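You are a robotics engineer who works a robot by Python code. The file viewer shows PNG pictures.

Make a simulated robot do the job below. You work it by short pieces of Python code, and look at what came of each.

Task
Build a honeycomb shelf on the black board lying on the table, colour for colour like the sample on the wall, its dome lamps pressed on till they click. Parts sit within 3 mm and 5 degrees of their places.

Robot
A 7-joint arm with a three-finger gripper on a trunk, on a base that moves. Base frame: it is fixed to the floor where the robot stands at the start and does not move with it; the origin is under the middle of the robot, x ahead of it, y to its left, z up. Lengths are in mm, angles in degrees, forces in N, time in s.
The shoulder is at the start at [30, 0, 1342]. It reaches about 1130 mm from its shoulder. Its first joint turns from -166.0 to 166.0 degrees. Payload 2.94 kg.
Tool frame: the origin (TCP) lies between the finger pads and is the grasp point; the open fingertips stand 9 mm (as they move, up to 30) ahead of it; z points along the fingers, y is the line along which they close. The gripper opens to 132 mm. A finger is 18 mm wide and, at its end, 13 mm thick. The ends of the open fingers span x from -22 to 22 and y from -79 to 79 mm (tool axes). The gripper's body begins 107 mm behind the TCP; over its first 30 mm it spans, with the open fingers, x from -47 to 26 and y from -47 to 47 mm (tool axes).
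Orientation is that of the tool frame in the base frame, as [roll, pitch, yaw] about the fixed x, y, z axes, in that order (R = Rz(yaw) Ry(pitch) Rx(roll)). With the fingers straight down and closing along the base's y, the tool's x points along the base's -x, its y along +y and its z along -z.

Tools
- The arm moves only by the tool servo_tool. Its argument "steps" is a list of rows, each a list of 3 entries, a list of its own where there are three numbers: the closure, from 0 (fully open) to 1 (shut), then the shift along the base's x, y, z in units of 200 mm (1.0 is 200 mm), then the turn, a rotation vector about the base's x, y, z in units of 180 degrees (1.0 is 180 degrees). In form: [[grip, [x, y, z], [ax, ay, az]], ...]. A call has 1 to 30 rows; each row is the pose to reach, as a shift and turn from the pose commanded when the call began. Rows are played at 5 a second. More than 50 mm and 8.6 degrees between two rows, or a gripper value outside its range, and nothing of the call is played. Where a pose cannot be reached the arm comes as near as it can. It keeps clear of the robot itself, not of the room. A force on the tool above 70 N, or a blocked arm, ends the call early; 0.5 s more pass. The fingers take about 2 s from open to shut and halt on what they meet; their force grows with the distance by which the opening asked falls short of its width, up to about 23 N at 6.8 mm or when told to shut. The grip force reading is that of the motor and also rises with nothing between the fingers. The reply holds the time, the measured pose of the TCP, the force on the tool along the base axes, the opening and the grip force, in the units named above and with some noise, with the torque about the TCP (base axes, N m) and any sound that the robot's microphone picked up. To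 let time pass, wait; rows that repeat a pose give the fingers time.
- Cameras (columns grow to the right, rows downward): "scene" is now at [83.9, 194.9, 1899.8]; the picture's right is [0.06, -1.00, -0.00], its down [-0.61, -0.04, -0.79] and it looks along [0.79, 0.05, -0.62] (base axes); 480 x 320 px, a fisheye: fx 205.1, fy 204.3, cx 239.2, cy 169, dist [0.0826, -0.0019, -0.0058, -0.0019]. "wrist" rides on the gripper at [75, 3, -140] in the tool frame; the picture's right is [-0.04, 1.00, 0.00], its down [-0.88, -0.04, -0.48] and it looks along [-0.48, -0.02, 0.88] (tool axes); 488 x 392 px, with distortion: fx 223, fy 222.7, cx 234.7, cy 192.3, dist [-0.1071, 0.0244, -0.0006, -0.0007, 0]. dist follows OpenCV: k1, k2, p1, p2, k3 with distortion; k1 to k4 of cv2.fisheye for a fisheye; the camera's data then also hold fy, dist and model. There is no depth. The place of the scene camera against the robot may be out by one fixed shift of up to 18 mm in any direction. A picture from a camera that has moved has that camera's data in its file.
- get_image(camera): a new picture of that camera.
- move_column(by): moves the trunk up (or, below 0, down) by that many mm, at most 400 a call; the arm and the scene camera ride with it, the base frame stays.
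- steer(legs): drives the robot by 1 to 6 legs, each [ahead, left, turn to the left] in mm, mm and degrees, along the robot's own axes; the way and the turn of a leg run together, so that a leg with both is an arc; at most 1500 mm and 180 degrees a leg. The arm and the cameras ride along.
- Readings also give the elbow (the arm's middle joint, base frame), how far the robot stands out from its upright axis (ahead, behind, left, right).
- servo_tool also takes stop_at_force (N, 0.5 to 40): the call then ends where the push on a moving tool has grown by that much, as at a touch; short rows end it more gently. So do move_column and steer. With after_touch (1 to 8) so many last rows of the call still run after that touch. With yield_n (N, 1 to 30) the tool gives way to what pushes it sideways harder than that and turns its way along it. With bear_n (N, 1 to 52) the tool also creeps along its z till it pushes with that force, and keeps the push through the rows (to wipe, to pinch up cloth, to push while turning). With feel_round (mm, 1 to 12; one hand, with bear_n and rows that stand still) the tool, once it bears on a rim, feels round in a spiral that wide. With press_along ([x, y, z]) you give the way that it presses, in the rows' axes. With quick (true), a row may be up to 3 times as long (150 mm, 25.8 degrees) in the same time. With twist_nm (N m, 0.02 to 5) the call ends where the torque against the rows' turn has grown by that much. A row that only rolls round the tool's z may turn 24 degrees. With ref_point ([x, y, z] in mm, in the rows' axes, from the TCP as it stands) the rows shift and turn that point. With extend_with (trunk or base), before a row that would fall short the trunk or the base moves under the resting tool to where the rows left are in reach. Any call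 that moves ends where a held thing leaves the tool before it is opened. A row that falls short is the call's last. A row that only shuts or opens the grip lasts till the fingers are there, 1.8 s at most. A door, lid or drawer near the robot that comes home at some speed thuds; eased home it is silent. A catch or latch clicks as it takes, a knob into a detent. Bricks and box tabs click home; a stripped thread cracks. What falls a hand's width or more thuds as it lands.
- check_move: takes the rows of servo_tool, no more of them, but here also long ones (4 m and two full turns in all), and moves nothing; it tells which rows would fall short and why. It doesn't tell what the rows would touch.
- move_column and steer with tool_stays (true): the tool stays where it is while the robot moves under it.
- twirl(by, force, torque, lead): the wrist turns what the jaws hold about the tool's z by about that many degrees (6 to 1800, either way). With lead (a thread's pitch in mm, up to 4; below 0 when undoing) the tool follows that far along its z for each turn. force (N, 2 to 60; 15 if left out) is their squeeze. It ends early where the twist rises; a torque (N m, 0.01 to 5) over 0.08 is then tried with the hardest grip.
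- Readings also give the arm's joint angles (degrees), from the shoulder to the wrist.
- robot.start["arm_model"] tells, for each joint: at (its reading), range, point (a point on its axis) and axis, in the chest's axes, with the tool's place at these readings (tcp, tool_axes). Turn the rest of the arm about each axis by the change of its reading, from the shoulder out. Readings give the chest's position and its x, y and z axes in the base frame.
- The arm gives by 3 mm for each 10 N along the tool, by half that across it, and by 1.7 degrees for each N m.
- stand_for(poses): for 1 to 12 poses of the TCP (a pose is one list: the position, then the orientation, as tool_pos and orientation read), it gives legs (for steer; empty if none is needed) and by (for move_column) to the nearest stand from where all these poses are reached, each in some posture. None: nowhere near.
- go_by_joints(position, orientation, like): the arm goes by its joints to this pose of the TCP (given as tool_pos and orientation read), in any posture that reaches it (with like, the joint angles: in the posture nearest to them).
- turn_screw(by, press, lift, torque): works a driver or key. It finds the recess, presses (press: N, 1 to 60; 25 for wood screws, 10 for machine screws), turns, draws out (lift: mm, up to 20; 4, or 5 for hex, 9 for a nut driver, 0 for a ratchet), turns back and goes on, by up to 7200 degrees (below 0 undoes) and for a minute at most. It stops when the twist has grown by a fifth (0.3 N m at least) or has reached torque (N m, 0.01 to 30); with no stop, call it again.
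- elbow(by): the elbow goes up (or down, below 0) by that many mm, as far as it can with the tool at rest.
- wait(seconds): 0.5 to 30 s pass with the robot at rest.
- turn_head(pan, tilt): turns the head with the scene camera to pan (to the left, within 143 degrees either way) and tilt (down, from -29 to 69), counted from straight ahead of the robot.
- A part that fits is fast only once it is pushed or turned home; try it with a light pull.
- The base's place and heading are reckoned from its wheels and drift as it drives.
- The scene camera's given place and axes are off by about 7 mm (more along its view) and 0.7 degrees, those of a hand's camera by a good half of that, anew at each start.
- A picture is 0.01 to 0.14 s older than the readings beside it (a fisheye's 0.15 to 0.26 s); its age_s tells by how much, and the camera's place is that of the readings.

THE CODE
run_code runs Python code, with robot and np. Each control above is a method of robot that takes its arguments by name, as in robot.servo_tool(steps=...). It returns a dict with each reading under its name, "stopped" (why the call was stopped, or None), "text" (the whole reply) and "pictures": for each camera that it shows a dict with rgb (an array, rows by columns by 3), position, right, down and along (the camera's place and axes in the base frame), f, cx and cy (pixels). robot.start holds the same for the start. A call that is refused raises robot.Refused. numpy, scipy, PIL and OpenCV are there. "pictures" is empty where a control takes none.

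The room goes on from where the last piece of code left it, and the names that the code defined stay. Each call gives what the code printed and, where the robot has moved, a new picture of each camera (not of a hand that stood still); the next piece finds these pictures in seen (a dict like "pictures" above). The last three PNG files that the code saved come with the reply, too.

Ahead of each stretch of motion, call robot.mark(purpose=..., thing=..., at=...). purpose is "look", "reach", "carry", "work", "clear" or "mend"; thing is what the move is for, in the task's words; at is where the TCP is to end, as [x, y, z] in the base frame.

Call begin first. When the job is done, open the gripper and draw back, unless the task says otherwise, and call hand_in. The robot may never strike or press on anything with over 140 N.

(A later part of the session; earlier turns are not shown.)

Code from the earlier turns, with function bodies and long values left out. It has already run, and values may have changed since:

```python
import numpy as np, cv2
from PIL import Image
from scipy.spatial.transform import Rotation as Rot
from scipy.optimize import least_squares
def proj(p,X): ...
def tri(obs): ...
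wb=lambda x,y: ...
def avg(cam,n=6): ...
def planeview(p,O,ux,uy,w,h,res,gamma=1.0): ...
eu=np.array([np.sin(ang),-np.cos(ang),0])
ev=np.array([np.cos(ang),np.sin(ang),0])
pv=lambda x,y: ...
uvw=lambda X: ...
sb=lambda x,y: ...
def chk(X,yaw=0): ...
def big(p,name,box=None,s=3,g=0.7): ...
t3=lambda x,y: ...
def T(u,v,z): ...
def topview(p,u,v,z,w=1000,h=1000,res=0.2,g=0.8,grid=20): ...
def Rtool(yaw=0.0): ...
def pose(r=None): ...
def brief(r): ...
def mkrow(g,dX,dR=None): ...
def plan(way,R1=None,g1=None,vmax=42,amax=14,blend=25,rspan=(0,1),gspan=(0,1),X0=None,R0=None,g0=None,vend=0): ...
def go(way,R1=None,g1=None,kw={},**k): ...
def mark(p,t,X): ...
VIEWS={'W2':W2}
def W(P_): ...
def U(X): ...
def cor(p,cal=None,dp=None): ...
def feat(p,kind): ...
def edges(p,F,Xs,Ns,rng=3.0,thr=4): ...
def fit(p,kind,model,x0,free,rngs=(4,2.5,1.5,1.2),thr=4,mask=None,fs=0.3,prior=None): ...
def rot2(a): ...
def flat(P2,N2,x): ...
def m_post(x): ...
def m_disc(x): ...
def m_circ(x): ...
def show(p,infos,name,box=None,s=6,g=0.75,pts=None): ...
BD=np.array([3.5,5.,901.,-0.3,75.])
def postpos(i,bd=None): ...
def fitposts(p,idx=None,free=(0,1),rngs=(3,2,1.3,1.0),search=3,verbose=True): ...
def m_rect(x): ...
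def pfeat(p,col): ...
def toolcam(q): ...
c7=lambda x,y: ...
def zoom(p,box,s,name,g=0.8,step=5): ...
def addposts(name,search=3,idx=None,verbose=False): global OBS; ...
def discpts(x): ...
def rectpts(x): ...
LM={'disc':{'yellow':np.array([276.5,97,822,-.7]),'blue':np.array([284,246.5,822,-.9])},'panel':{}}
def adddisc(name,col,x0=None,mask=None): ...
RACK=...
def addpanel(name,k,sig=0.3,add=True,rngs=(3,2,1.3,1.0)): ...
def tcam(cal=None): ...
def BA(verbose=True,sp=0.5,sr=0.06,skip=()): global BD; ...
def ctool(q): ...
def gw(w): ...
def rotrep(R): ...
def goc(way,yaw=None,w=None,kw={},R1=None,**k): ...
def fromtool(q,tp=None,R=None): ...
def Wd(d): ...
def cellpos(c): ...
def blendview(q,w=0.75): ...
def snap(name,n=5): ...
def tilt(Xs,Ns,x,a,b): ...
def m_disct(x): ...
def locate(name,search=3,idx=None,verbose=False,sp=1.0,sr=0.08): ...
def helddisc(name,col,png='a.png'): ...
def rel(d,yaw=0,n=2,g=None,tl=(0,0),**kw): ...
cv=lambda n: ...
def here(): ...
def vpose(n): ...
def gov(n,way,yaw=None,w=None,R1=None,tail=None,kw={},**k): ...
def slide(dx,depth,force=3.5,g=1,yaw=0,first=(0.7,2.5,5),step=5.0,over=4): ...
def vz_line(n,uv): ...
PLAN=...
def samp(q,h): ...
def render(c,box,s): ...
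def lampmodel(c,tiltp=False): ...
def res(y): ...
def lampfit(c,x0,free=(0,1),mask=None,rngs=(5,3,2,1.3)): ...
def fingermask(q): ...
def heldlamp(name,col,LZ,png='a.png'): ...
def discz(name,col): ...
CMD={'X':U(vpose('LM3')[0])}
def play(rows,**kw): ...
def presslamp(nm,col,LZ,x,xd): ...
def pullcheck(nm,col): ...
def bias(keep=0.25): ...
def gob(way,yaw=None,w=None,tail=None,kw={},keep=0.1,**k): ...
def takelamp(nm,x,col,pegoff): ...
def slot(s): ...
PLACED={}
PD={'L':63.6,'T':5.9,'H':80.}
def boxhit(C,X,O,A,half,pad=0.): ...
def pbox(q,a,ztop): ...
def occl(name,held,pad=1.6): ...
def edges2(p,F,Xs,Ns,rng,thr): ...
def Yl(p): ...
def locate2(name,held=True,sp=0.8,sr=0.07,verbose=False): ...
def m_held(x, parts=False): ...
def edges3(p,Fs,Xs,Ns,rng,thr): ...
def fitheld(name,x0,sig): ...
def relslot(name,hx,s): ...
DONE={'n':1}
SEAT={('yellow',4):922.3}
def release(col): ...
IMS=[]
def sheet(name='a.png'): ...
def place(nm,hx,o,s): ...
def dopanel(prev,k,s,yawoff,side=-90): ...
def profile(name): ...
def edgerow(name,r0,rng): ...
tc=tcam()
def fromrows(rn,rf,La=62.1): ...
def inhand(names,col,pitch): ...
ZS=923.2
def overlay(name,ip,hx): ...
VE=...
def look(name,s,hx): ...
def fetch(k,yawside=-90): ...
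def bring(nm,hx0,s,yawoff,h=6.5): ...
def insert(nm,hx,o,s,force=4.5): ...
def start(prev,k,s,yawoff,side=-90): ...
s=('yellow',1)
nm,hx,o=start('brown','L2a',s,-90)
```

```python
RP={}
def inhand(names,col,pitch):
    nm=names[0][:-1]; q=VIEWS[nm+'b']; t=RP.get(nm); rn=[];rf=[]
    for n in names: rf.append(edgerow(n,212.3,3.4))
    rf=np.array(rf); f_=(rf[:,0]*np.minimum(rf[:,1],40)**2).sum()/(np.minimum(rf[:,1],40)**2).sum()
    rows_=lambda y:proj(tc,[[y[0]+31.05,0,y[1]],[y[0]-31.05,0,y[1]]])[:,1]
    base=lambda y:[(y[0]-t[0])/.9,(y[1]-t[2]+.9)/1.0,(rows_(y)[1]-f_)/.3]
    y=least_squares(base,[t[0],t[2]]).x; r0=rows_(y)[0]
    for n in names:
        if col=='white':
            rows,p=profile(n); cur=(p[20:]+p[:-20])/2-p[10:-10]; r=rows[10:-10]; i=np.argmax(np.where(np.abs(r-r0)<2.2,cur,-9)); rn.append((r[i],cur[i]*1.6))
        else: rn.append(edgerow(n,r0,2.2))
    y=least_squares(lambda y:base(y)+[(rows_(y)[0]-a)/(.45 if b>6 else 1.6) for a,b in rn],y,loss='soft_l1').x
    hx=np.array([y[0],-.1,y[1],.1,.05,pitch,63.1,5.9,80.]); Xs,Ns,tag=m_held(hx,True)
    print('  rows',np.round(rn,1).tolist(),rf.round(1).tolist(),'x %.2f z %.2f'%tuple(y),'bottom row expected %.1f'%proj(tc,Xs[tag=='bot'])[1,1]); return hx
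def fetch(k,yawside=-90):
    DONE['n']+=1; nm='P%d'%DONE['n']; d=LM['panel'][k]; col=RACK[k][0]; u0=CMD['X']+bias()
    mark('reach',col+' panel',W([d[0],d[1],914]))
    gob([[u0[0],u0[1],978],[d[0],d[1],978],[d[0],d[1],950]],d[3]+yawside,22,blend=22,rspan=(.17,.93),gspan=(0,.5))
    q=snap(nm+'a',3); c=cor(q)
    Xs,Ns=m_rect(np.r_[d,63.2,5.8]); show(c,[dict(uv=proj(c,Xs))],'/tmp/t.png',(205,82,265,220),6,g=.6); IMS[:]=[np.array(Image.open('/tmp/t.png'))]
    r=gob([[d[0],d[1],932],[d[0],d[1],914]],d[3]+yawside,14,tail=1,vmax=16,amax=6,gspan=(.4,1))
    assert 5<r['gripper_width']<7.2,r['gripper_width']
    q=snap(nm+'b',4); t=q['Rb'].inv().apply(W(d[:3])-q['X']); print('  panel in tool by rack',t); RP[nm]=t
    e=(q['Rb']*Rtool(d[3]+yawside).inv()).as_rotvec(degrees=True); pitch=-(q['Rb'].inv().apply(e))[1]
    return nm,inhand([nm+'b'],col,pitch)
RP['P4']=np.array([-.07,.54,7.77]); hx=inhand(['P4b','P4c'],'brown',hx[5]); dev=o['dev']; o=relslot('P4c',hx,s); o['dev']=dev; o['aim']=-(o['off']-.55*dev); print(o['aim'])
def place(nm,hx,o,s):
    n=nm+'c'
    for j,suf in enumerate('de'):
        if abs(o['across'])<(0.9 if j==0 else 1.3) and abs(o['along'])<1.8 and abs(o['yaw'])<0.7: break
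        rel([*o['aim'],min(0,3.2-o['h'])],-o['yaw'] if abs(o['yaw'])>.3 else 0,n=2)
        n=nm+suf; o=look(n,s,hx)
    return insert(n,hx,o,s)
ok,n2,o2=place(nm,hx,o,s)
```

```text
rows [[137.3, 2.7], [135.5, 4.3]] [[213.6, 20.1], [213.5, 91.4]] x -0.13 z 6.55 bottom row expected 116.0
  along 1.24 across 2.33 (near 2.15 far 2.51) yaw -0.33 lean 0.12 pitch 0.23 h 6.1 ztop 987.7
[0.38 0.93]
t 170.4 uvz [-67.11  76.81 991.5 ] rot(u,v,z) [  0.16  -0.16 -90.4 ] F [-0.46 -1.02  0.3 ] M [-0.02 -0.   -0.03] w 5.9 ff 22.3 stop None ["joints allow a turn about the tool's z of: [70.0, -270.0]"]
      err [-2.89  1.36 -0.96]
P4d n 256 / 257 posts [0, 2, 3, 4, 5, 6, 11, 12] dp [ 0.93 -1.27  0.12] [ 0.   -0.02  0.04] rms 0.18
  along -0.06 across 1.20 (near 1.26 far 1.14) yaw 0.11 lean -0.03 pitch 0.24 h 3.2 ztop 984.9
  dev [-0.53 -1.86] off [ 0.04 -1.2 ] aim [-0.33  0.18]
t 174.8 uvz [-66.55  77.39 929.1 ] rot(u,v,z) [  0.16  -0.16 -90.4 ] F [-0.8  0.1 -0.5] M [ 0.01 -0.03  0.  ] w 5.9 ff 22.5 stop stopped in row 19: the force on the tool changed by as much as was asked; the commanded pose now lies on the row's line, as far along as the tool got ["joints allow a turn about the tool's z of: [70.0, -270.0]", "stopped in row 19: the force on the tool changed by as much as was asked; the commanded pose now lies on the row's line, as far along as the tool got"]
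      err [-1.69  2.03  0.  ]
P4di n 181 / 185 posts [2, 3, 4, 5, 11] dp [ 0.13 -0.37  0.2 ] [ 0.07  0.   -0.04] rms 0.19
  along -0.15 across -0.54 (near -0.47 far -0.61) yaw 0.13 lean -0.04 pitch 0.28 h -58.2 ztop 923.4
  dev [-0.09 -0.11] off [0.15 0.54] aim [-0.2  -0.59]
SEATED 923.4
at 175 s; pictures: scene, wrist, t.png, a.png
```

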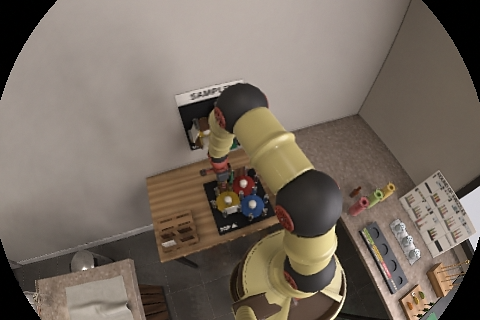

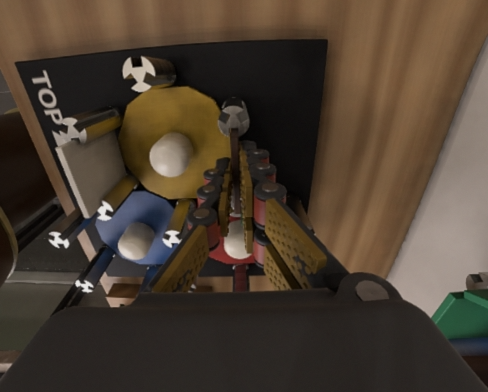

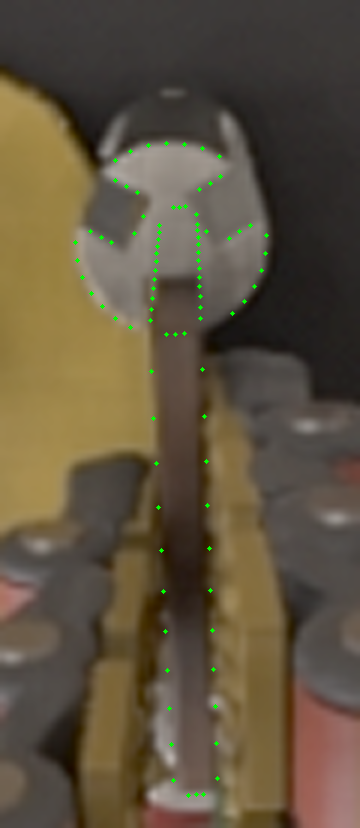

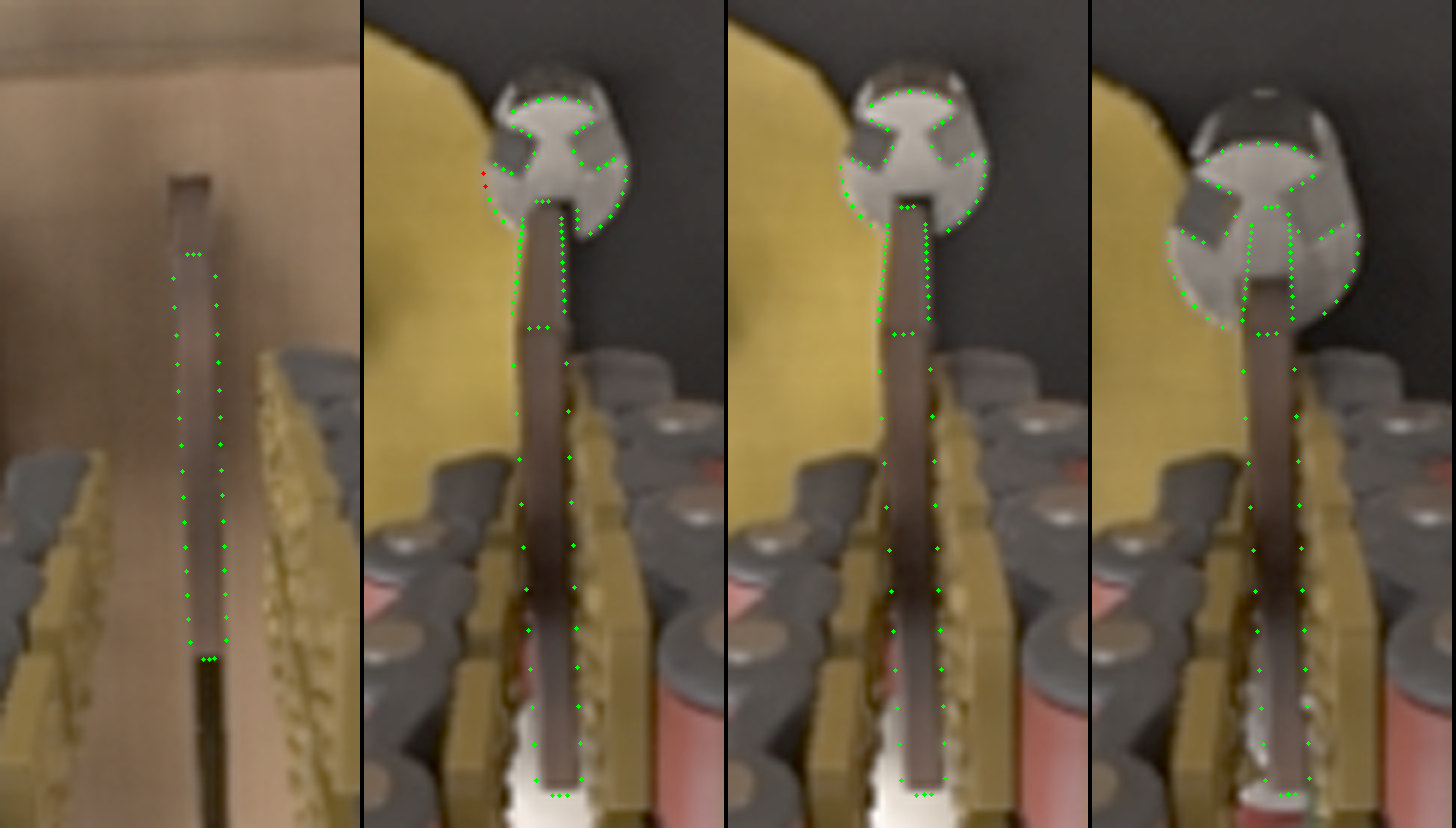

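```python
def showarr(p,infos,box,s,g=.6):
    im=(255*(p['rgb']/255.)**g).astype(np.uint8)[box[1]:box[3],box[0]:box[2]]; im=cv2.resize(im,None,fx=s,fy=s,interpolation=cv2.INTER_CUBIC)
    for i in infos:
        for k,q in enumerate(i['uv']):
            if np.all(np.abs(q)<2000): cv2.circle(im,tuple(int(round(a)) for a in (np.array(q)-box[:2]+.5)*s-.5),1,(0,255,0) if i.get('ok') is None or i['ok'][k] else (255,0,0),-1)
    return im
def overlay(name,ip,hx):
    Xs,Ns,tag=m_held(hx,True); Rh=Rot.from_euler('zxy',hx[3:6],degrees=True).as_matrix(); near=np.array([[31.05,l,0] for l in (-1,0,1)])@Rh.T+hx[:3]
    IMS.append(showarr(cv(name),[ip,dict(uv=proj(tc,np.vstack([Xs[tag!='top'],Xs[tag=='top'][::2],near])))],(205,82,265,220),5)); sheet()
def fetch(k,yawside=-90):
    DONE['n']+=1; nm='P%d'%DONE['n']; d=LM['panel'][k]; col=RACK[k][0]; u0=CMD['X']+bias()
    mark('reach',col+' panel',W([d[0],d[1],914]))
    gob([[u0[0],u0[1],978],[d[0],d[1],978],[d[0],d[1],950]],d[3]+yawside,22,blend=22,rspan=(.17,.93),gspan=(0,.5))
    q=snap(nm+'a',3); c=cor(q)
    Xs,Ns=m_rect(np.r_[d,63.2,5.8]); IMS[:]=[showarr(c,[dict(uv=proj(c,Xs))],(205,82,265,220),5)]
    assert np.linalg.norm(U(q['X'])[:2]-d[:2])<5
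    r=gob([[d[0],d[1],932],[d[0],d[1],914]],d[3]+yawside,14,tail=1,vmax=16,amax=6,gspan=(.4,1))
    assert 5<r['gripper_width']<7.2,r['gripper_width']
    q=snap(nm+'b',4); t=q['Rb'].inv().apply(W(d[:3])-q['X']); print('  panel in tool by rack',t); RP[nm]=t
    e=(q['Rb']*Rtool(d[3]+yawside).inv()).as_rotvec(degrees=True); pitch=-(q['Rb'].inv().apply(e))[1]
    return nm,inhand([nm+'b'],col,pitch)
def brief(r):
    X,R=pose(r); e=(R*Rtool().inv()).as_rotvec(degrees=True); F=np.array(r['ft_force'])
    extra=[l for l in r['text'].split('\n') if l.startswith('heard') or 'short' in l or 'left the' in l]
    print('t',r['time'],'uvz',uvw(X),'yaw %.1f'%e[2],'F',np.array([F@eu,F@ev,F[2]]),'w',r['gripper_width'],'stop',(r['stopped'] or '')[:60],extra,end='')
s=('yellow',2); nm,hx,o=start('brown','L0a',s,-30); ok,n2,o2=place(nm,hx,o,s)
```

```text
t 175.8 uvz [-66.64  77.83 928.6 ] yaw -90.4 F [0.53 0.07 0.8 ] w 20.7 stop  []      err [-1.64  2.25 -0.76]
t 179.0 uvz [-414.72 -111.47  949.1 ] yaw -90.7 F [ 0.41 -0.83  1.3 ] w 20.7 stop  []      err [-3.66  2.83 -1.45]
t 180.9 uvz [-410.67 -112.6   912.  ] yaw -91.3 F [-0.2  -0.36  0.5 ] w 5.7 stop  []      err [-1.73  2.   -2.29]
  panel in tool by rack [0.99 0.03 6.79]
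  rows [[137.6, 1.2]] [[212.6, 52.4]] x 0.93 z 6.13 bottom row expected 114.6
t 184.4 uvz [-122.09   42.96  994.1 ] yaw -30.8 F [0.17 0.27 0.  ] w 5.7 stop  []      err [-1.04 -1.04 -1.38]
  rows [[137.6, 1.2], [136.0, 6.6]] [[212.6, 52.4], [212.6, 50.1]] x 0.85 z 6.21 bottom row expected 114.7
P5c n 345 / 370 posts [0, 1, 3, 4, 5, 6, 9, 10, 11, 12] dp [-0.5   0.64  1.  ] [-0.04 -0.02  0.09] rms 0.22
  along 2.42 across 1.09 (near 0.96 far 1.23) yaw -0.25 lean -0.03 pitch -0.41 h 7.5 ztop 989.2
  dev [-0.07 -2.17] off [-0.29 -2.64] aim [0.25 1.44]
t 185.3 uvz [-120.7    46.43  991.1 ] yaw -30.8 F [-0.12  1.16  0.2 ] w 5.7 stop  []      err [-0.17  0.23 -0.47]
P5d n 343 / 366 posts [0, 1, 3, 4, 5, 6, 9, 10, 11, 12] dp [-0.22 -0.25  0.54] [0.06 0.02 0.02] rms 0.22
  along 0.21 across 1.43 (near 1.27 far 1.60) yaw -0.29 lean -0.07 pitch -0.46 h 3.6 ztop 985.3
  dev [ 1.09 -1.61] off [ 1.13 -0.91] aim [-0.52  0.03]
t 186.2 uvz [-123.22   46.24  990.9 ] yaw -30.8 F [-0.24  0.27 -0.1 ] w 5.7 stop  []      err [-1.7   0.35 -0.27]
P5e n 328 / 361 posts [0, 1, 3, 4, 5, 6, 9, 10, 11, 12] dp [ 0.05  0.58 -0.03] [ 0.08 -0.03 -0.  ] rms 0.22
  along 0.29 across -0.53 (near -0.68 far -0.38) yaw -0.27 lean -0.12 pitch -0.47 h 2.8 ztop 984.5
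  dev [-0.28 -0.39] off [-0.6   0.02] aim [ 0.45 -0.24]
t 190.4 uvz [-122.69   46.72  929.4 ] yaw -30.7 F [ 0.89 -0.95 -1.  ] w 5.7 stop stopped in row 19: the force on the tool changed by as much  []      err [-1.98  1.01  0.  ]
P5ei n 170 / 182 posts [0, 3, 4, 5, 9] dp [-0.05  0.46  0.1 ] [-0.   -0.02 -0.04] rms 0.22
  along 0.05 across -0.60 (near -0.72 far -0.47) yaw -0.23 lean -0.14 pitch -0.51 h -58.5 ztop 923.1
  dev [-0.58  0.25] off [-0.54  0.26] aim [ 0.22 -0.12]
SEATED 923.1
at 190 s; pictures: scene, wrist, a.png
```

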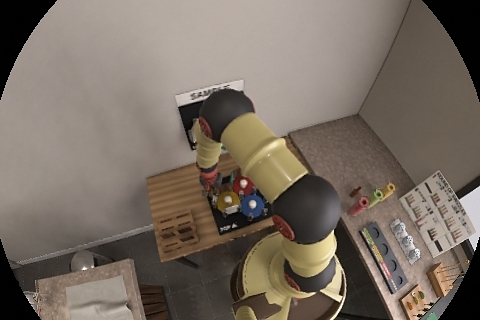

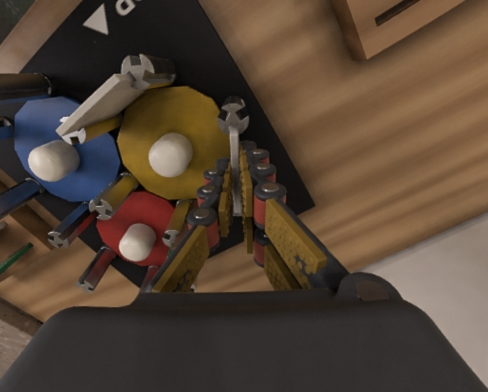

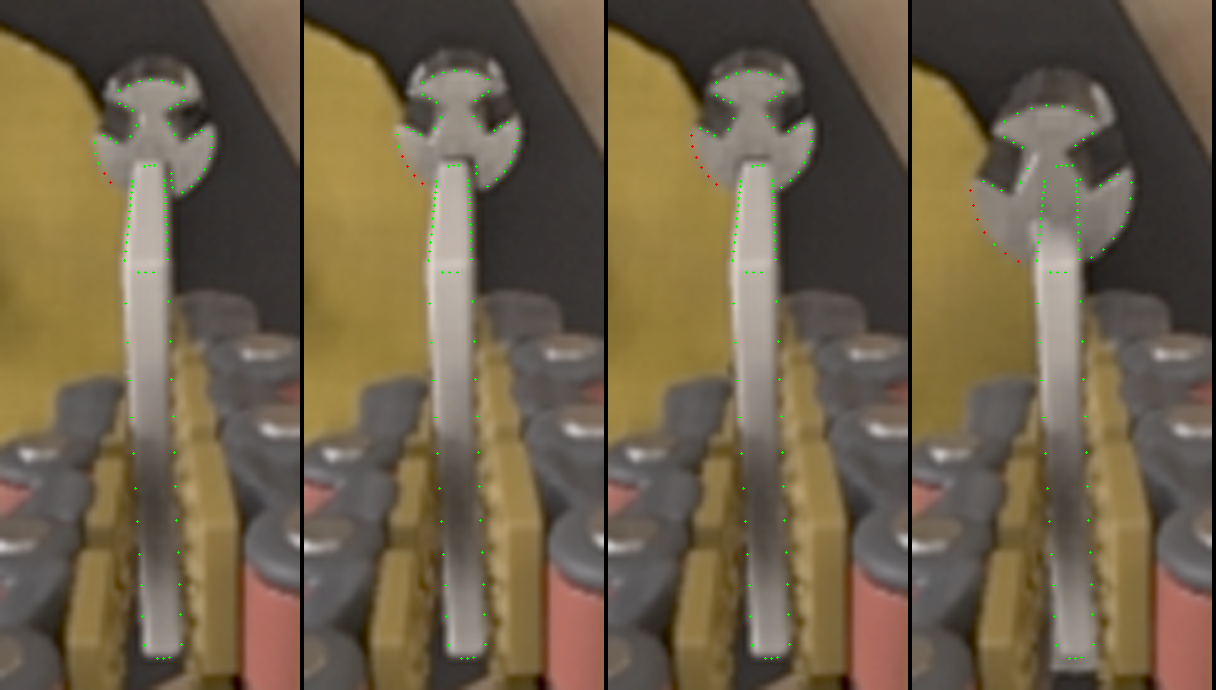

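```python
s=('yellow',5); nm,hx,o=start('white','L1a',s,-30); ok,n2,o2=place(nm,hx,o,s)
```

```text
t 191.2 uvz [-122.79   46.34  929.1 ] yaw -30.8 F [-0.05  0.22  0.2 ] w 20.9 stop  []      err [-2.02  0.59 -0.3 ]
t 194.4 uvz [-412.85  -69.03  949.6 ] yaw -91.0 F [-0.05 -0.61  0.  ] w 20.9 stop  []      err [-2.98  0.83 -0.82]
t 196.7 uvz [-410.4   -68.31  913.6 ] yaw -91.0 F [-0.73 -0.02  0.2 ] w 5.8 stop  []      err [-1.38  1.12 -1.25]
  panel in tool by rack [ 0.77 -0.41  7.47]
  rows [[135.0, 5.5]] [[212.0, 9.2]] x 1.12 z 6.76 bottom row expected 115.1
t 200.5 uvz [-11.14 -19.57 995.2 ] yaw -30.4 F [ 0.61 -0.05 -0.3 ] w 5.8 stop  []      err [-2.17  1.68 -0.22]
  rows [[135.0, 5.5], [135.6, 2.8]] [[212.0, 9.2], [211.6, 87.3]] x 1.22 z 7.04 bottom row expected 114.9
P6c n 258 / 272 posts [2, 3, 4, 5, 7, 9, 10, 11, 12] dp [0.72 0.37 0.11] [ 0.02 -0.01 -0.07] rms 0.20
  along -1.23 across 0.01 (near 0.03 far -0.02) yaw 0.04 lean -0.29 pitch 0.45 h 6.9 ztop 988.6
  dev [-0.01  0.82] off [0.63 1.06] aim [-0.64 -0.61]
t 204.8 uvz [-12.19 -20.44 930.6 ] yaw -30.4 F [-0.75 -0.12  0.6 ] w 5.8 stop stopped in row 19: the force on the tool changed by as much  []      err [-2.29  1.18  0.  ]
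P6ci n 225 / 235 posts [2, 3, 4, 5, 10, 11, 12] dp [0.39 0.33 0.13] [ 0.03 -0.02 -0.05] rms 0.21
  along 0.38 across -0.33 (near -0.33 far -0.33) yaw -0.00 lean -0.30 pitch 0.40 h -58.1 ztop 923.5
  dev [-0.47  0.28] off [-0.48 -0.16] aim [0.22 0.31]
SEATED 923.5
at 205 s; pictures: scene, wrist, a.png
```

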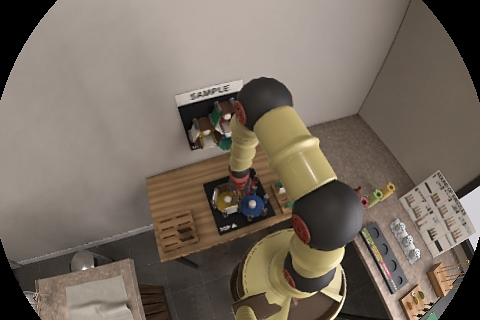

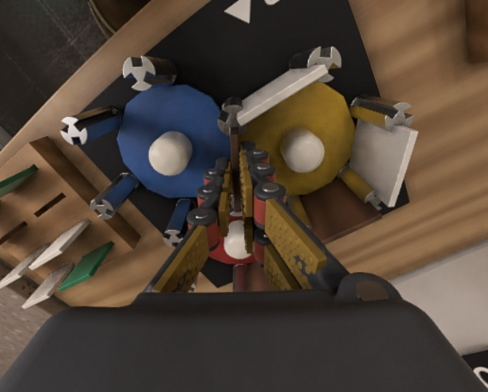

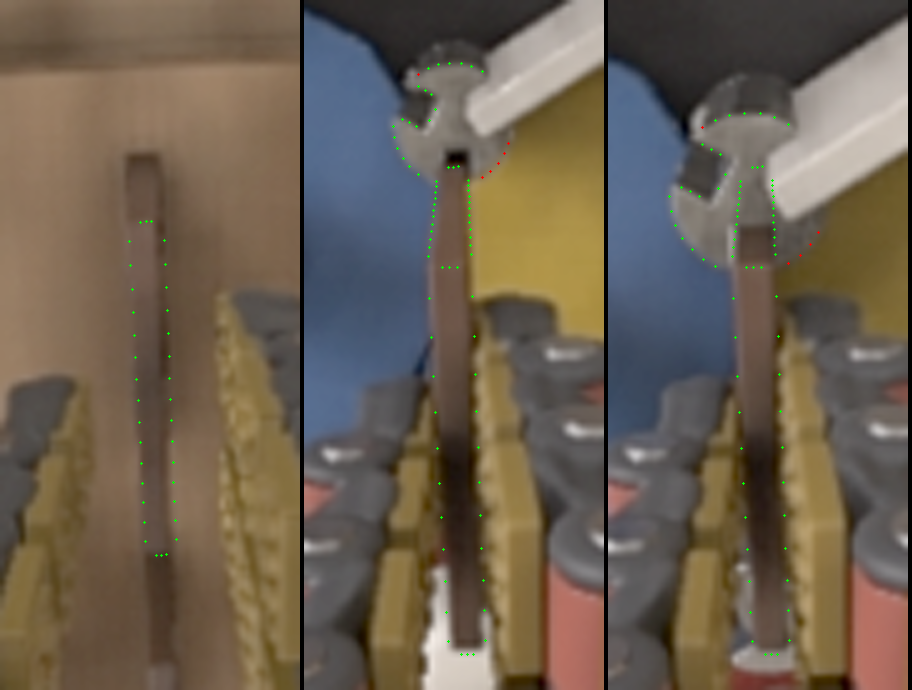

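```python
X,R=here()
for ss,y in ((('blue',5),-30),(('yellow',3),30),(('blue',4),90),(('blue',3),30),(('red',5),150),(('red',5),-30)):
    sp,sa=slot(ss); print(ss,y,robot.check_move(steps=[mkrow(.9,W([*sp,z])-X,Rot.from_rotvec([0,0,y+30],degrees=True)) for z in (1025,930)])['text'])
s=('blue',5); nm,hx,o=start('brown','L1b',s,-30); ok,n2,o2=place(nm,hx,o,s)
```

```text
('blue', 5) -30 every row is in reach
('yellow', 3) 30 every row is in reach
('blue', 4) 90 every row is in reach
('blue', 3) 30 every row is in reach
('red', 5) 150 every row is in reach
('red', 5) -30 every row is in reach
t 205.6 uvz [-11.31 -21.07 930.9 ] yaw -30.4 F [-0.22  0.78 -0.1 ] w 20.9 stop  []      err [-1.27  0.63  0.63]
t 208.7 uvz [-319.44  -67.6   947.9 ] yaw -90.9 F [-0.49 -0.7   0.6 ] w 20.9 stop  []      err [-0.2   3.72 -1.91]
t 210.7 uvz [-321.76  -70.22  912.6 ] yaw -91.0 F [-0.02  0.73 -0.3 ] w 5.8 stop  []      err [-1.44  1.99 -1.06]
  panel in tool by rack [-0.23  0.1   7.81]
  rows [[136.0, 4.8]] [[212.4, 38.4]] x 0.35 z 7.26 bottom row expected 115.3
t 214.6 uvz [101.93 -88.82 998.8 ] yaw -30.9 F [-0.07 -0.29 -0.1 ] w 5.8 stop  []      err [ 0.1  -0.34  2.89]
  rows [[136.0, 4.8], [136.5, 2.8]] [[212.4, 38.4], [212.6, 27.5]] x 0.30 z 7.25 bottom row expected 115.4
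P7c n 206 / 222 posts [0, 1, 2, 3, 4, 5, 8, 11, 12] dp [ 0.17  0.5  -0.52] [ 0.01 -0.06 -0.07] rms 0.21
  along 0.18 across 2.05 (near 1.81 far 2.30) yaw -0.45 lean -0.04 pitch -0.11 h 9.7 ztop 991.4
  dev [ 1.7  -1.07] off [ 1.68 -1.2 ] aim [-0.74  0.61]
t 215.5 uvz [101.03 -87.04 991.  ] yaw -30.4 F [ 0.22 -0.36  0.5 ] w 5.8 stop  []      err [-0.29  0.44  1.82]
P7d n 192 / 206 posts [0, 1, 2, 3, 4, 5, 8, 11, 12] dp [0.17 0.04 0.3 ] [ 0.   -0.04 -0.03] rms 0.21
  along 0.00 across 0.67 (near 0.69 far 0.65) yaw 0.03 lean -0.07 pitch -0.14 h 2.9 ztop 984.6
  dev [ 1.07 -0.74] off [ 0.58 -0.34] aim [ 0.02 -0.06]
t 219.5 uvz [ 99.6  -86.99 930.3 ] yaw -30.4 F [-0.39 -1.14  1.  ] w 5.8 stop stopped in row 17: the force on the tool changed by as much  []      err [-1.53  0.55  0.  ]
P7di n 145 / 156 posts [0, 1, 4, 5, 11, 12] dp [ 0.45  0.13 -0.13] [ 0.03 -0.04 -0.04] rms 0.22
  along 0.51 across -0.30 (near -0.26 far -0.35) yaw 0.08 lean -0.01 pitch -0.24 h -58.5 ztop 923.1
  dev [ 0.04 -0.43] off [-0.52 -0.29] aim [0.55 0.05]
SEATED 923.1
at 220 s; pictures: scene, wrist, a.png
```

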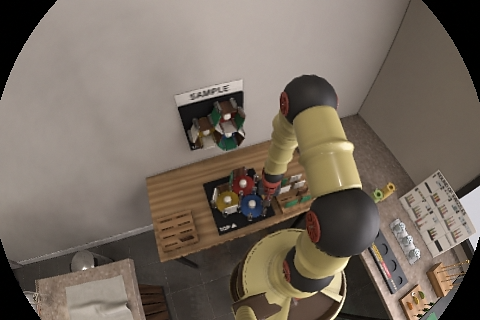

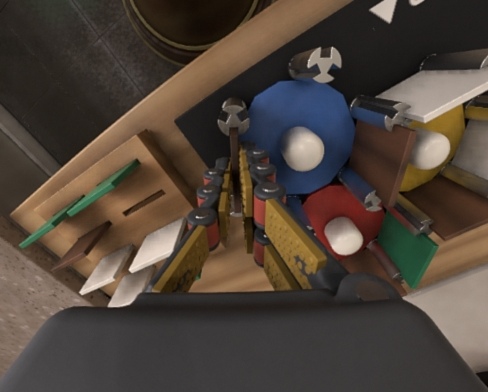

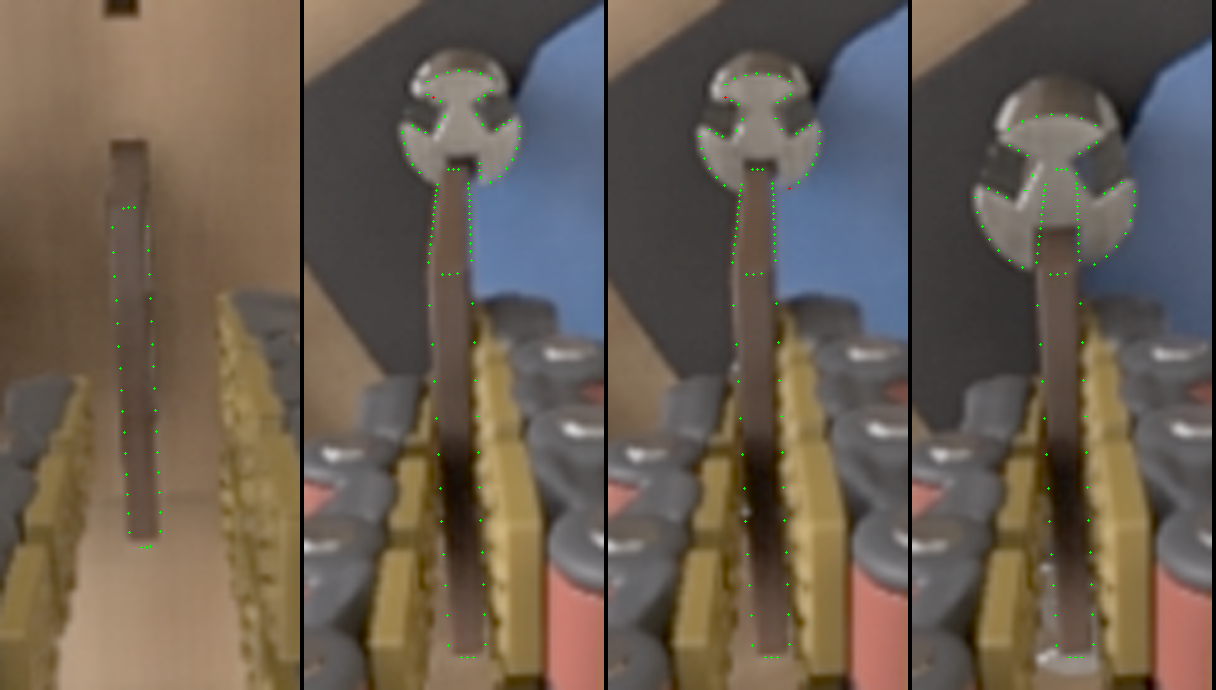

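```python
s=('yellow',3); nm,hx,o=start('brown','L0b',s,30,90); ok,n2,o2=place(nm,hx,o,s)
for k in ('R0a','R0b','R1b','R2a','R2b','R3a','R3b'): print(k,LM['panel'][k])
G0=LM['panel']['R3a'].copy(); meas=[]
for n,ks in (('W2',('R0a','R0b')),('Y1',('R3a','R3b')),('P7d',('R0a','R0b','R2a','R2b')),('P7di',('R0a','R0b','R2a','R2b')),('B2',('R3a',)),('B3',('R3a',))):
    for k in ks:
        g=G0[:2]+rot2(-2.7)@[(0 if k[2]=='a' else 90.2),-(3-int(k[1]))*44]; c=cv(n)
        x,f=fit(c,pfeat(c,RACK[k][0]),m_rect,[*g,905.9,-2.7,63.3,5.5],(0,1,3),rngs=(3,2,1.3,1.0),thr=2.5); print(n,k,(x[:2]-g).round(2),'%.1f rms %.2f %.2f'%(x[3],f['rms'],f['frac']))
```

```text
t 220.4 uvz [100.04 -87.31 929.9 ] yaw -30.4 F [-0.19  0.05 -0.3 ] w 20.8 stop  []      err [-1.07  0.2  -0.42]
t 225.5 uvz [-322.96 -111.27  949.1 ] yaw 89.0 F [ 0.73  0.85 -0.4 ] w 20.8 stop  []      err [-0.62  3.22 -0.82]
t 227.5 uvz [-322.46 -112.95  913.5 ] yaw 89.0 F [ 0.63  0.05 -0.2 ] w 6.0 stop  []      err [-0.46  2.54 -0.8 ]
  panel in tool by rack [-0.29  0.91  7.43]
  rows [[138.6, 0.8]] [[213.6, 4.7]] x -0.37 z 6.67 bottom row expected 115.8
t 231.0 uvz [-122.37  -20.92  993.8 ] yaw 29.5 F [-0.27  0.17 -1.  ] w 6.0 stop  []      err [ 0.14 -0.12 -0.93]
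  rows [[138.6, 0.8], [136.8, 7.0]] [[213.6, 4.7], [212.8, 40.1]] x -0.01 z 7.15 bottom row expected 115.3
P8c n 203 / 227 posts [0, 1, 2, 4, 5, 6, 7, 8, 9, 10] dp [-0.1  -0.43  0.37] [0.02 0.02 0.05] rms 0.21
  along 3.16 across 0.23 (near 0.29 far 0.17) yaw 0.12 lean -0.02 pitch -0.54 h 5.8 ztop 987.5
  dev [ 1.17 -1.65] off [ 1.75 -2.64] aim [-1.11  1.74]
t 231.9 uvz [-126.03  -19.48  992.3 ] yaw 29.6 F [-0.51  0.03  0.  ] w 6.0 stop  []      err [-1.87 -0.19 -0.29]
P8d n 186 / 210 posts [0, 1, 2, 4, 5, 6, 7, 8, 9, 10] dp [-0.18  0.25  0.18] [ 0.06  0.01 -0.02] rms 0.21
  along -0.33 across -1.37 (near -1.30 far -1.44) yaw 0.13 lean -0.04 pitch -0.62 h 3.7 ztop 985.3
  dev [-1.01 -0.75] off [-1.36 -0.38] aim [ 0.8  -0.03]
t 232.5 uvz [-124.67  -18.17  992.3 ] yaw 29.6 F [ 0.19 -0.46 -0.5 ] w 6.0 stop  []      err [-2.18  1.01 -0.27]
P8e n 189 / 211 posts [0, 1, 2, 4, 5, 6, 7, 8, 9] dp [-0.39 -0.21 -0.13] [0.06 0.06 0.02] rms 0.20
  along -0.74 across -0.81 (near -0.75 far -0.88) yaw 0.11 lean -0.02 pitch -0.66 h 2.9 ztop 984.6
  dev [-1.49  0.17] off [-1.07  0.24] aim [ 0.25 -0.15]
t 236.6 uvz [-125.37  -17.69  929.2 ] yaw 29.5 F [-0.03 -0.51 -0.4 ] w 6.0 stop stopped in row 18: the force on the tool changed by as much  []      err [-2.27  1.4   0.  ]
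P8ei n 94 / 105 posts [0, 1, 4, 5, 8] dp [ 0.22 -0.57  1.04] [-0.   -0.03  0.04] rms 0.24
  along -0.40 across 0.33 (near 0.38 far 0.28) yaw 0.09 lean -0.37 pitch -0.58 h -58.5 ztop 923.2
  dev [-0.84  0.41] off [0.09 0.51] aim [-0.55 -0.28]
SEATED 923.2
R0a [ 229.95 -134.58  905.83   -2.37]
R0b [ 319.5  -138.86  905.83   -2.93]
R1b [ 320.   -100.5   905.83   -2.7 ]
R2a [231.   -52.   905.83  -2.7 ]
R2b [323.79 -51.1  905.83  -3.14]
R3a [236.51  -2.95 905.83  -2.81]
R3b [325.36  -7.34 905.83  -2.67]
W2 R0a [-0.32  0.23] -2.3 rms 0.12 1.00
W2 R0b [-0.89  0.2 ] -2.9 rms 0.07 1.00
Y1 R3a [-0.02  0.05] -2.8 rms 0.11 1.00
Y1 R3b [-0.66 -0.14] -2.7 rms 0.17 1.00
P7d R0a [-0.86  0.  ] -2.7 rms 0.30 0.78
P7d R0b [-0.99 -0.6 ] -2.6 rms 0.29 0.89
P7d R2a [-0.54  0.17] -2.6 rms 0.10 0.58
P7d R2b [-0.84 -0.29] -2.2 rms 0.28 0.94
P7di R0a [-0.93  0.08] -2.3 rms 0.23 0.83
P7di R0b [-1.64 -0.24] -2.3 rms 0.25 0.72
P7di R2a [-1.24 -0.46] -1.6 rms 0.41 0.83
P7di R2b [-1.24 -0.35] -2.3 rms 0.30 0.92
B2 R3a [-1.52 -0.58] -3.4 rms 0.21 0.97
B3 R3a [-1.7  -0.74] -3.0 rms 0.22 1.00
at 237 s; pictures: scene, wrist, a.png
```

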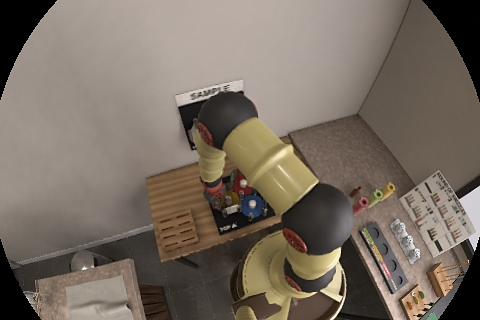

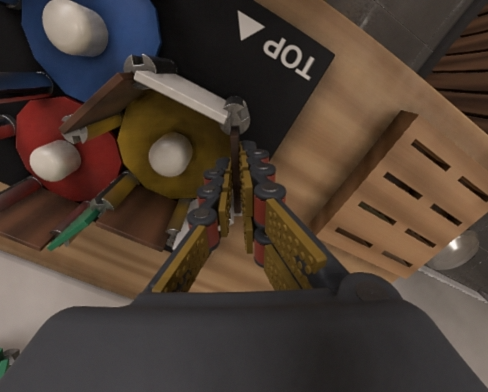

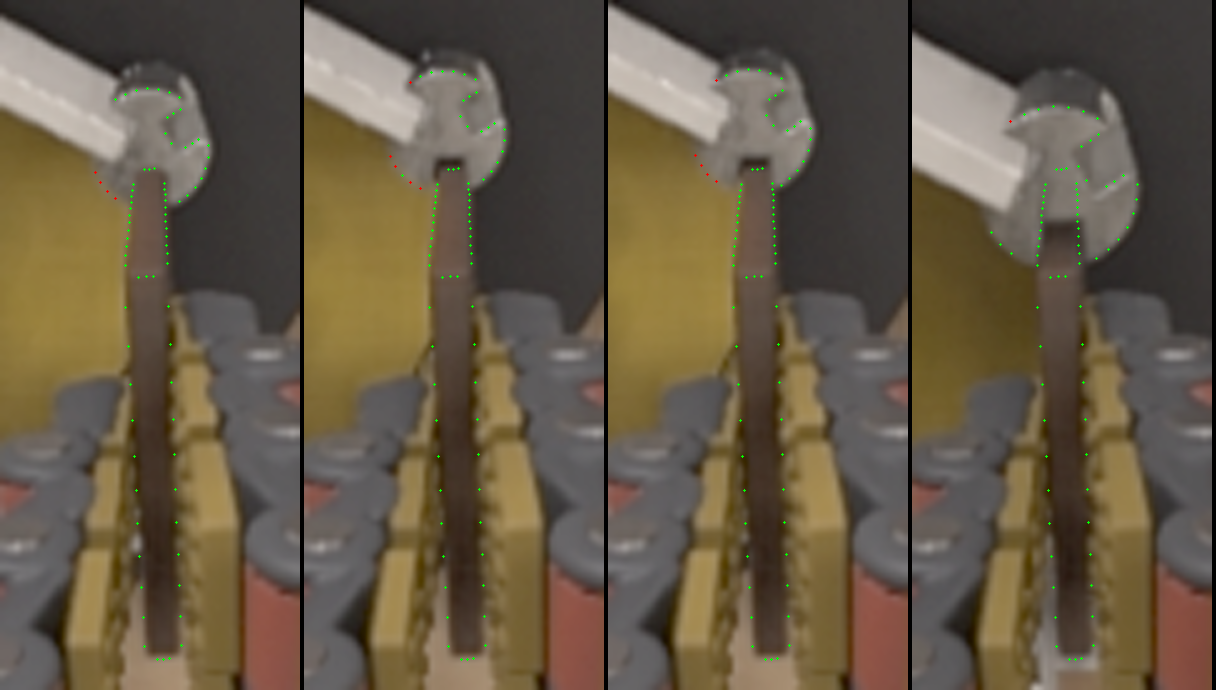

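```python
for k in ('R0a','R0b','R1b','R2a','R2b','R3a','R3b'):
    g=G0[:2]+[-.35,0]+rot2(-2.7)@[(0 if k[2]=='a' else 89.8),-(3-int(k[1]))*44]; LM['panel'][k]=np.array([*g,905.9,-2.7])
s=('red',3); nm,hx,o=start('brown','R2a',s,30,90); ok,n2,o2=place(nm,hx,o,s)
```

```text
t 237.6 uvz [-125.27  -17.71  928.8 ] yaw 29.5 F [ 0.12  0.07 -0.1 ] w 21.2 stop  []      err [-2.16  1.35 -0.39]
t 241.4 uvz [237.21 -48.26 952.3 ] yaw 87.2 F [ 0.9  -0.12  0.2 ] w 22.2 stop  []      err [ 1.66 -0.04  2.22]
t 243.6 uvz [233.94 -45.68 915.3 ] yaw 87.2 F [-1.36  0.34  2.2 ] w 6.2 stop  []      err [-0.19  2.07  1.81]
  panel in tool by rack [-0.2   1.38  9.27]
  rows [[136.9, 8.7]] [[212.5, 55.3]] x -0.34 z 8.27 bottom row expected 115.6
t 247.5 uvz [ -8.99  44.77 995.7 ] yaw 29.5 F [ 0.29 -0.49 -0.8 ] w 6.2 stop  []      err [0.52 1.78 0.75]
  rows [[136.9, 8.7], [136.9, 18.9]] [[212.5, 55.3], [212.2, 42.5]] x -0.37 z 8.48 bottom row expected 115.6
P9c n 184 / 203 posts [0, 3, 4, 5, 6, 7, 8, 9] dp [-1.01  0.47  0.86] [-0.   -0.05  0.02] rms 0.20
  along -0.96 across 1.72 (near 1.71 far 1.72) yaw -0.00 lean -0.13 pitch -0.22 h 6.9 ztop 988.5
  dev [0.72 1.83] off [1.02 1.68] aim [-0.63 -0.67]
t 248.2 uvz [-10.91  44.95 993.1 ] yaw 29.5 F [ 1.35 -1.17 -0.5 ] w 6.2 stop  []      err [-0.62  2.38  1.76]
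P9d n 188 / 202 posts [0, 3, 4, 5, 6, 7, 8, 9] dp [ 0.24  0.24 -0.24] [ 0.   -0.01 -0.04] rms 0.22
  along -0.91 across 1.13 (near 1.14 far 1.12) yaw 0.02 lean -0.14 pitch -0.24 h 3.1 ztop 984.8
  dev [0.85 2.16] off [0.54 1.35] aim [-0.07 -0.16]
t 252.4 uvz [-10.38  43.37 931.9 ] yaw 29.5 F [0.07 0.7  0.7 ] w 6.2 stop stopped in row 18: the force on the tool changed by as much  []      err [-0.19  1.    0.  ]
P9di n 170 / 189 posts [0, 3, 4, 5, 6, 7, 9] dp [-0.51  0.07 -0.41] [0.01 0.01 0.01] rms 0.24
  along 0.47 across 0.00 (near 0.00 far 0.01) yaw -0.00 lean -0.17 pitch -0.30 h -58.7 ztop 923.0
  dev [0.33 0.36] off [ 0.23 -0.41] aim [-0.05  0.61]
SEATED 923.0
at 252 s; pictures: scene, wrist, a.png
```

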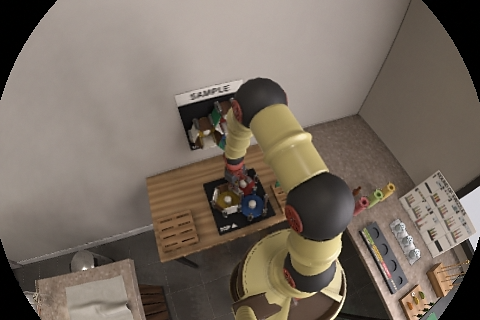

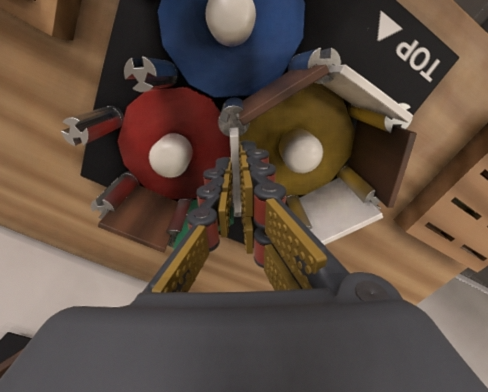

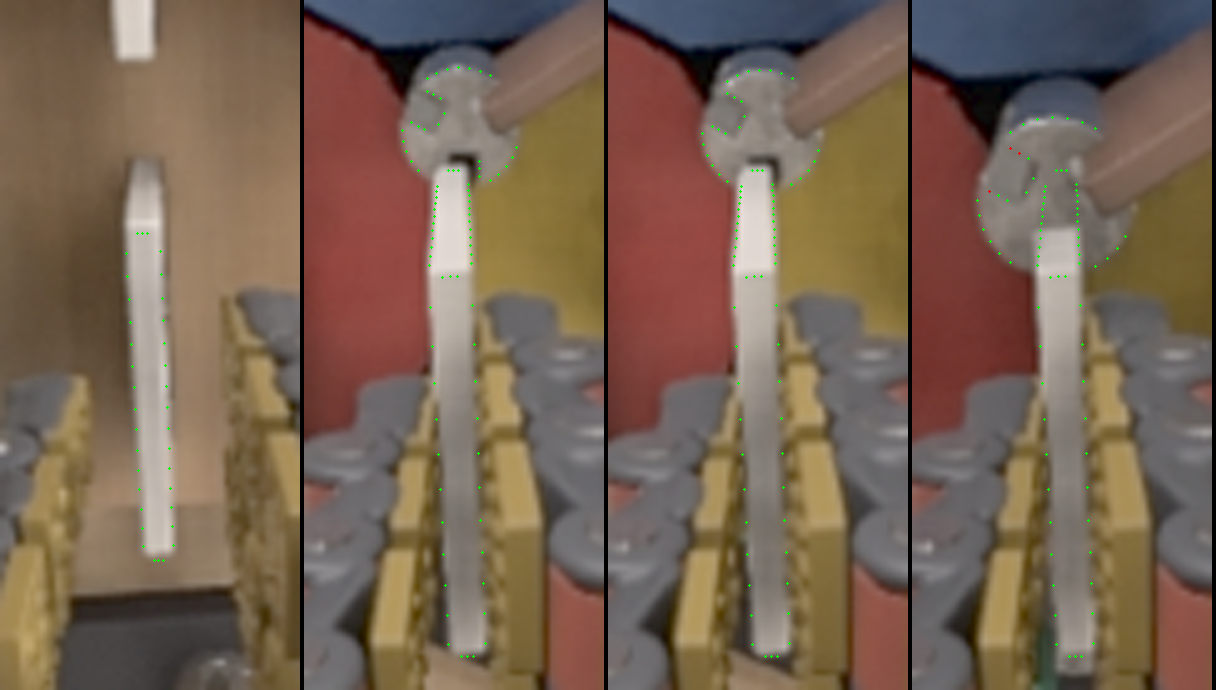

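```python
def place(nm,hx,o,s):
    n=nm+'c'
    for j,suf in enumerate('de'):
        if abs(o['across'])<(1.3 if j==0 else 1.5) and abs(o['along'])<2.0 and abs(o['yaw'])<0.7: break
        rel([*o['aim'],min(0,3.2-o['h'])],-o['yaw'] if abs(o['yaw'])>.3 else 0,n=2)
        n=nm+suf; o=look(n,s,hx)
    return insert(n,hx,o,s)
s=('red',4); nm,hx,o=start('white','R2b',s,90,90); ok,n2,o2=place(nm,hx,o,s)
```

```text
t 253.3 uvz [ -9.38  43.63 930.6 ] yaw 29.5 F [-0.17 -0.27  0.  ] w 20.8 stop  []      err [ 1.36  1.37 -0.35]
t 257.1 uvz [323.37 -51.81 947.8 ] yaw 87.0 F [ 0.02 -0.32  0.4 ] w 20.8 stop  []      err [ 0.57  0.83 -1.69]
t 259.9 uvz [321.97 -51.66 914.7 ] yaw 87.5 F [-0.32 -0.44 -0.2 ] w 5.8 stop  []      err [-0.7   1.11  0.84]
  panel in tool by rack [ 1.12 -0.18  9.29]
  rows [[134.5, 8.2]] [[210.9, 32.2]] x 1.26 z 8.19 bottom row expected 114.3
t 263.8 uvz [ 46.86   9.91 994.6 ] yaw 89.3 F [0.29 0.34 0.  ] w 5.8 stop  []      err [ 1.88 -0.12 -1.57]
  rows [[134.5, 8.2], [134.5, 10.6]] [[210.9, 32.2], [210.8, 49.8]] x 1.29 z 8.26 bottom row expected 114.3
P10c n 220 / 238 posts [1, 3, 6, 7, 8, 9, 10, 11, 12] dp [-0.35 -0.3  -0.47] [ 0.05 -0.01  0.02] rms 0.21
  along 2.74 across -1.08 (near -1.16 far -1.00) yaw -0.15 lean -0.02 pitch -0.09 h 4.2 ztop 985.8
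  dev [ 2.56 -1.13] off [ 2.73 -1.11] aim [-1.33  0.49]
t 264.5 uvz [ 43.71  10.91 993.7 ] yaw 89.3 F [ 0.02  0.1  -0.4 ] w 5.8 stop  []      err [ 0.65  0.59 -1.48]
P10d n 215 / 238 posts [1, 6, 7, 8, 9, 10, 11, 12] dp [-0.65 -0.31  0.27] [ 0.03 -0.   -0.01] rms 0.19
  along -0.10 across 0.09 (near 0.04 far 0.14) yaw -0.09 lean -0.03 pitch -0.10 h 4.0 ztop 985.7
  dev [ 0.74 -0.39] off [-0.1   0.09] aim [ 0.5  -0.31]
t 269.1 uvz [ 43.76  11.93 930.4 ] yaw 89.3 F [-0.17 -0.68 -0.1 ] w 5.8 stop stopped in row 20: the force on the tool changed by as much  []      err [-0.05  2.29  0.  ]
P10di n 214 / 228 posts [6, 7, 8, 9, 10, 11, 12] dp [ 0.17 -1.09  0.43] [ 0.06  0.   -0.01] rms 0.21
  along 0.52 across 0.77 (near 0.72 far 0.83) yaw -0.10 lean -0.07 pitch -0.11 h -59.6 ztop 922.1
  dev [0.72 0.48] off [0.53 0.77] aim [-0.13 -0.5 ]
SEATED 922.1
at 269 s; pictures: scene, wrist, a.png
```

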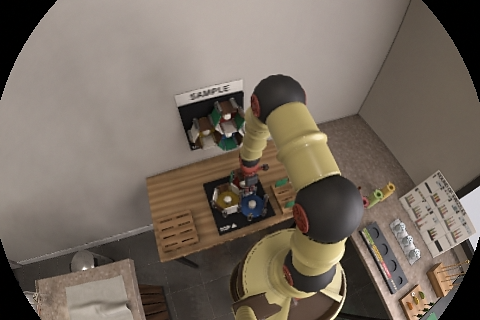

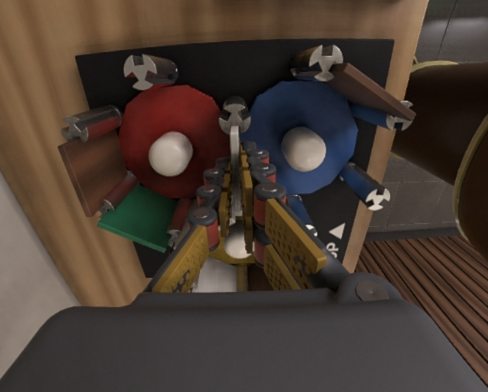

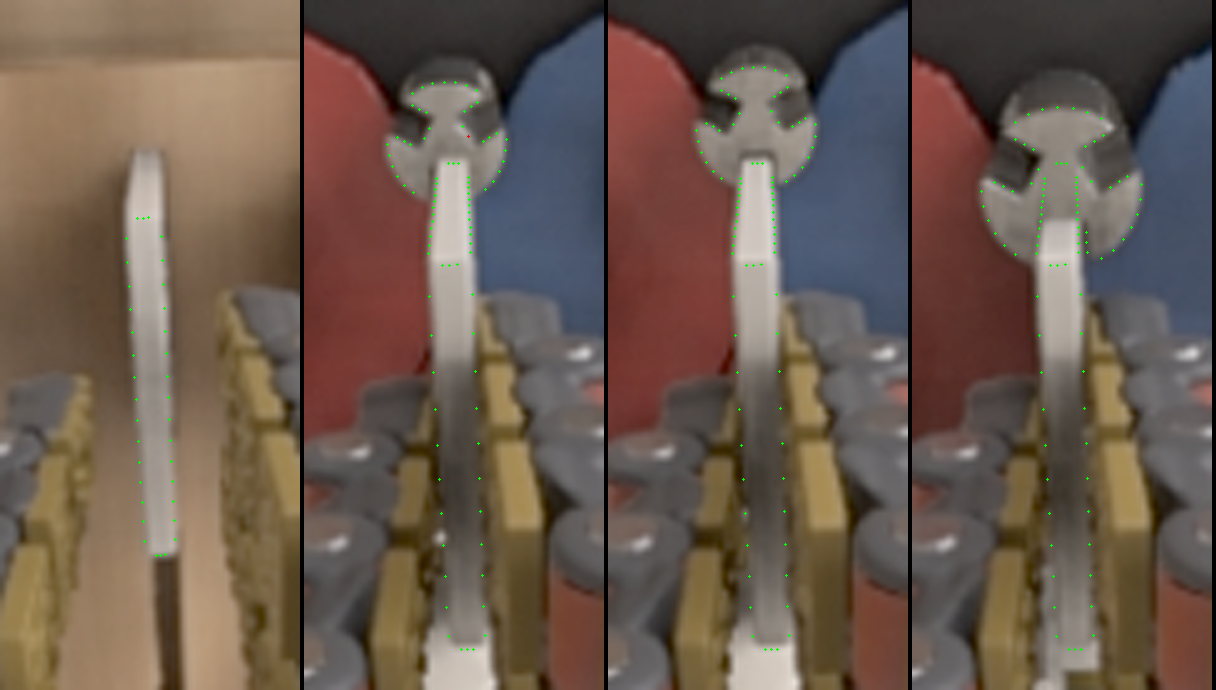

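```python
s=('blue',3); nm,hx,o=start('white','R0a',s,30,90); ok,n2,o2=place(nm,hx,o,s)
```

```text
t 270.0 uvz [ 43.71  11.74 929.9 ] yaw 89.3 F [0.07 0.29 0.5 ] w 20.5 stop  []      err [-0.13  2.1  -0.52]
t 273.4 uvz [ 228.47 -135.38  953.  ] yaw 87.2 F [ 0.34  0.12 -0.3 ] w 21.9 stop  []      err [-1.05  1.73  2.6 ]
t 275.3 uvz [ 229.66 -134.75  913.7 ] yaw 87.3 F [-1.07  0.27  0.3 ] w 6.1 stop  []      err [-0.11  1.43  0.42]
  panel in tool by rack [-0.08 -0.17  7.89]
  rows [[135.9, 3.5]] [[212.0, 22.2]] x 0.58 z 7.50 bottom row expected 114.6
t 279.1 uvz [-13.63 -85.26 995.3 ] yaw 29.7 F [-0.27 -0.65  0.3 ] w 6.1 stop  []      err [-0.98  1.    0.39]
  rows [[135.9, 3.5], [136.0, 12.9]] [[212.0, 22.2], [211.7, 70.0]] x 0.41 z 7.96 bottom row expected 114.6
P11c n 185 / 211 posts [0, 2, 6, 7, 9, 10, 11, 12] dp [-0.35  0.27  0.46] [0.01 0.03 0.07] rms 0.19
  along -0.13 across -0.03 (near 0.12 far -0.17) yaw 0.26 lean -0.22 pitch -0.60 h 6.5 ztop 988.1
  dev [-0.73  0.56] off [-0.09  0.1 ] aim [-0.31  0.2 ]
t 283.4 uvz [-12.85 -84.22 931.3 ] yaw 29.7 F [ 1.4 -1.8  1.9] w 6.1 stop stopped in row 19: the force on the tool changed by as much  []      err [0.08 0.95 0.  ]
P11ci n 157 / 166 posts [6, 9, 10, 11, 12] dp [-0.14 -0.17  0.4 ] [-0.    0.01 -0.01] rms 0.23
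  along 0.91 across 0.59 (near 0.71 far 0.48) yaw 0.21 lean -0.18 pitch -0.81 h -58.3 ztop 923.4
  dev [ 0.62 -0.05] off [ 0.97 -0.5 ] aim [-0.62  0.48]
SEATED 923.4
at 283 s; pictures: scene, wrist, a.png
```

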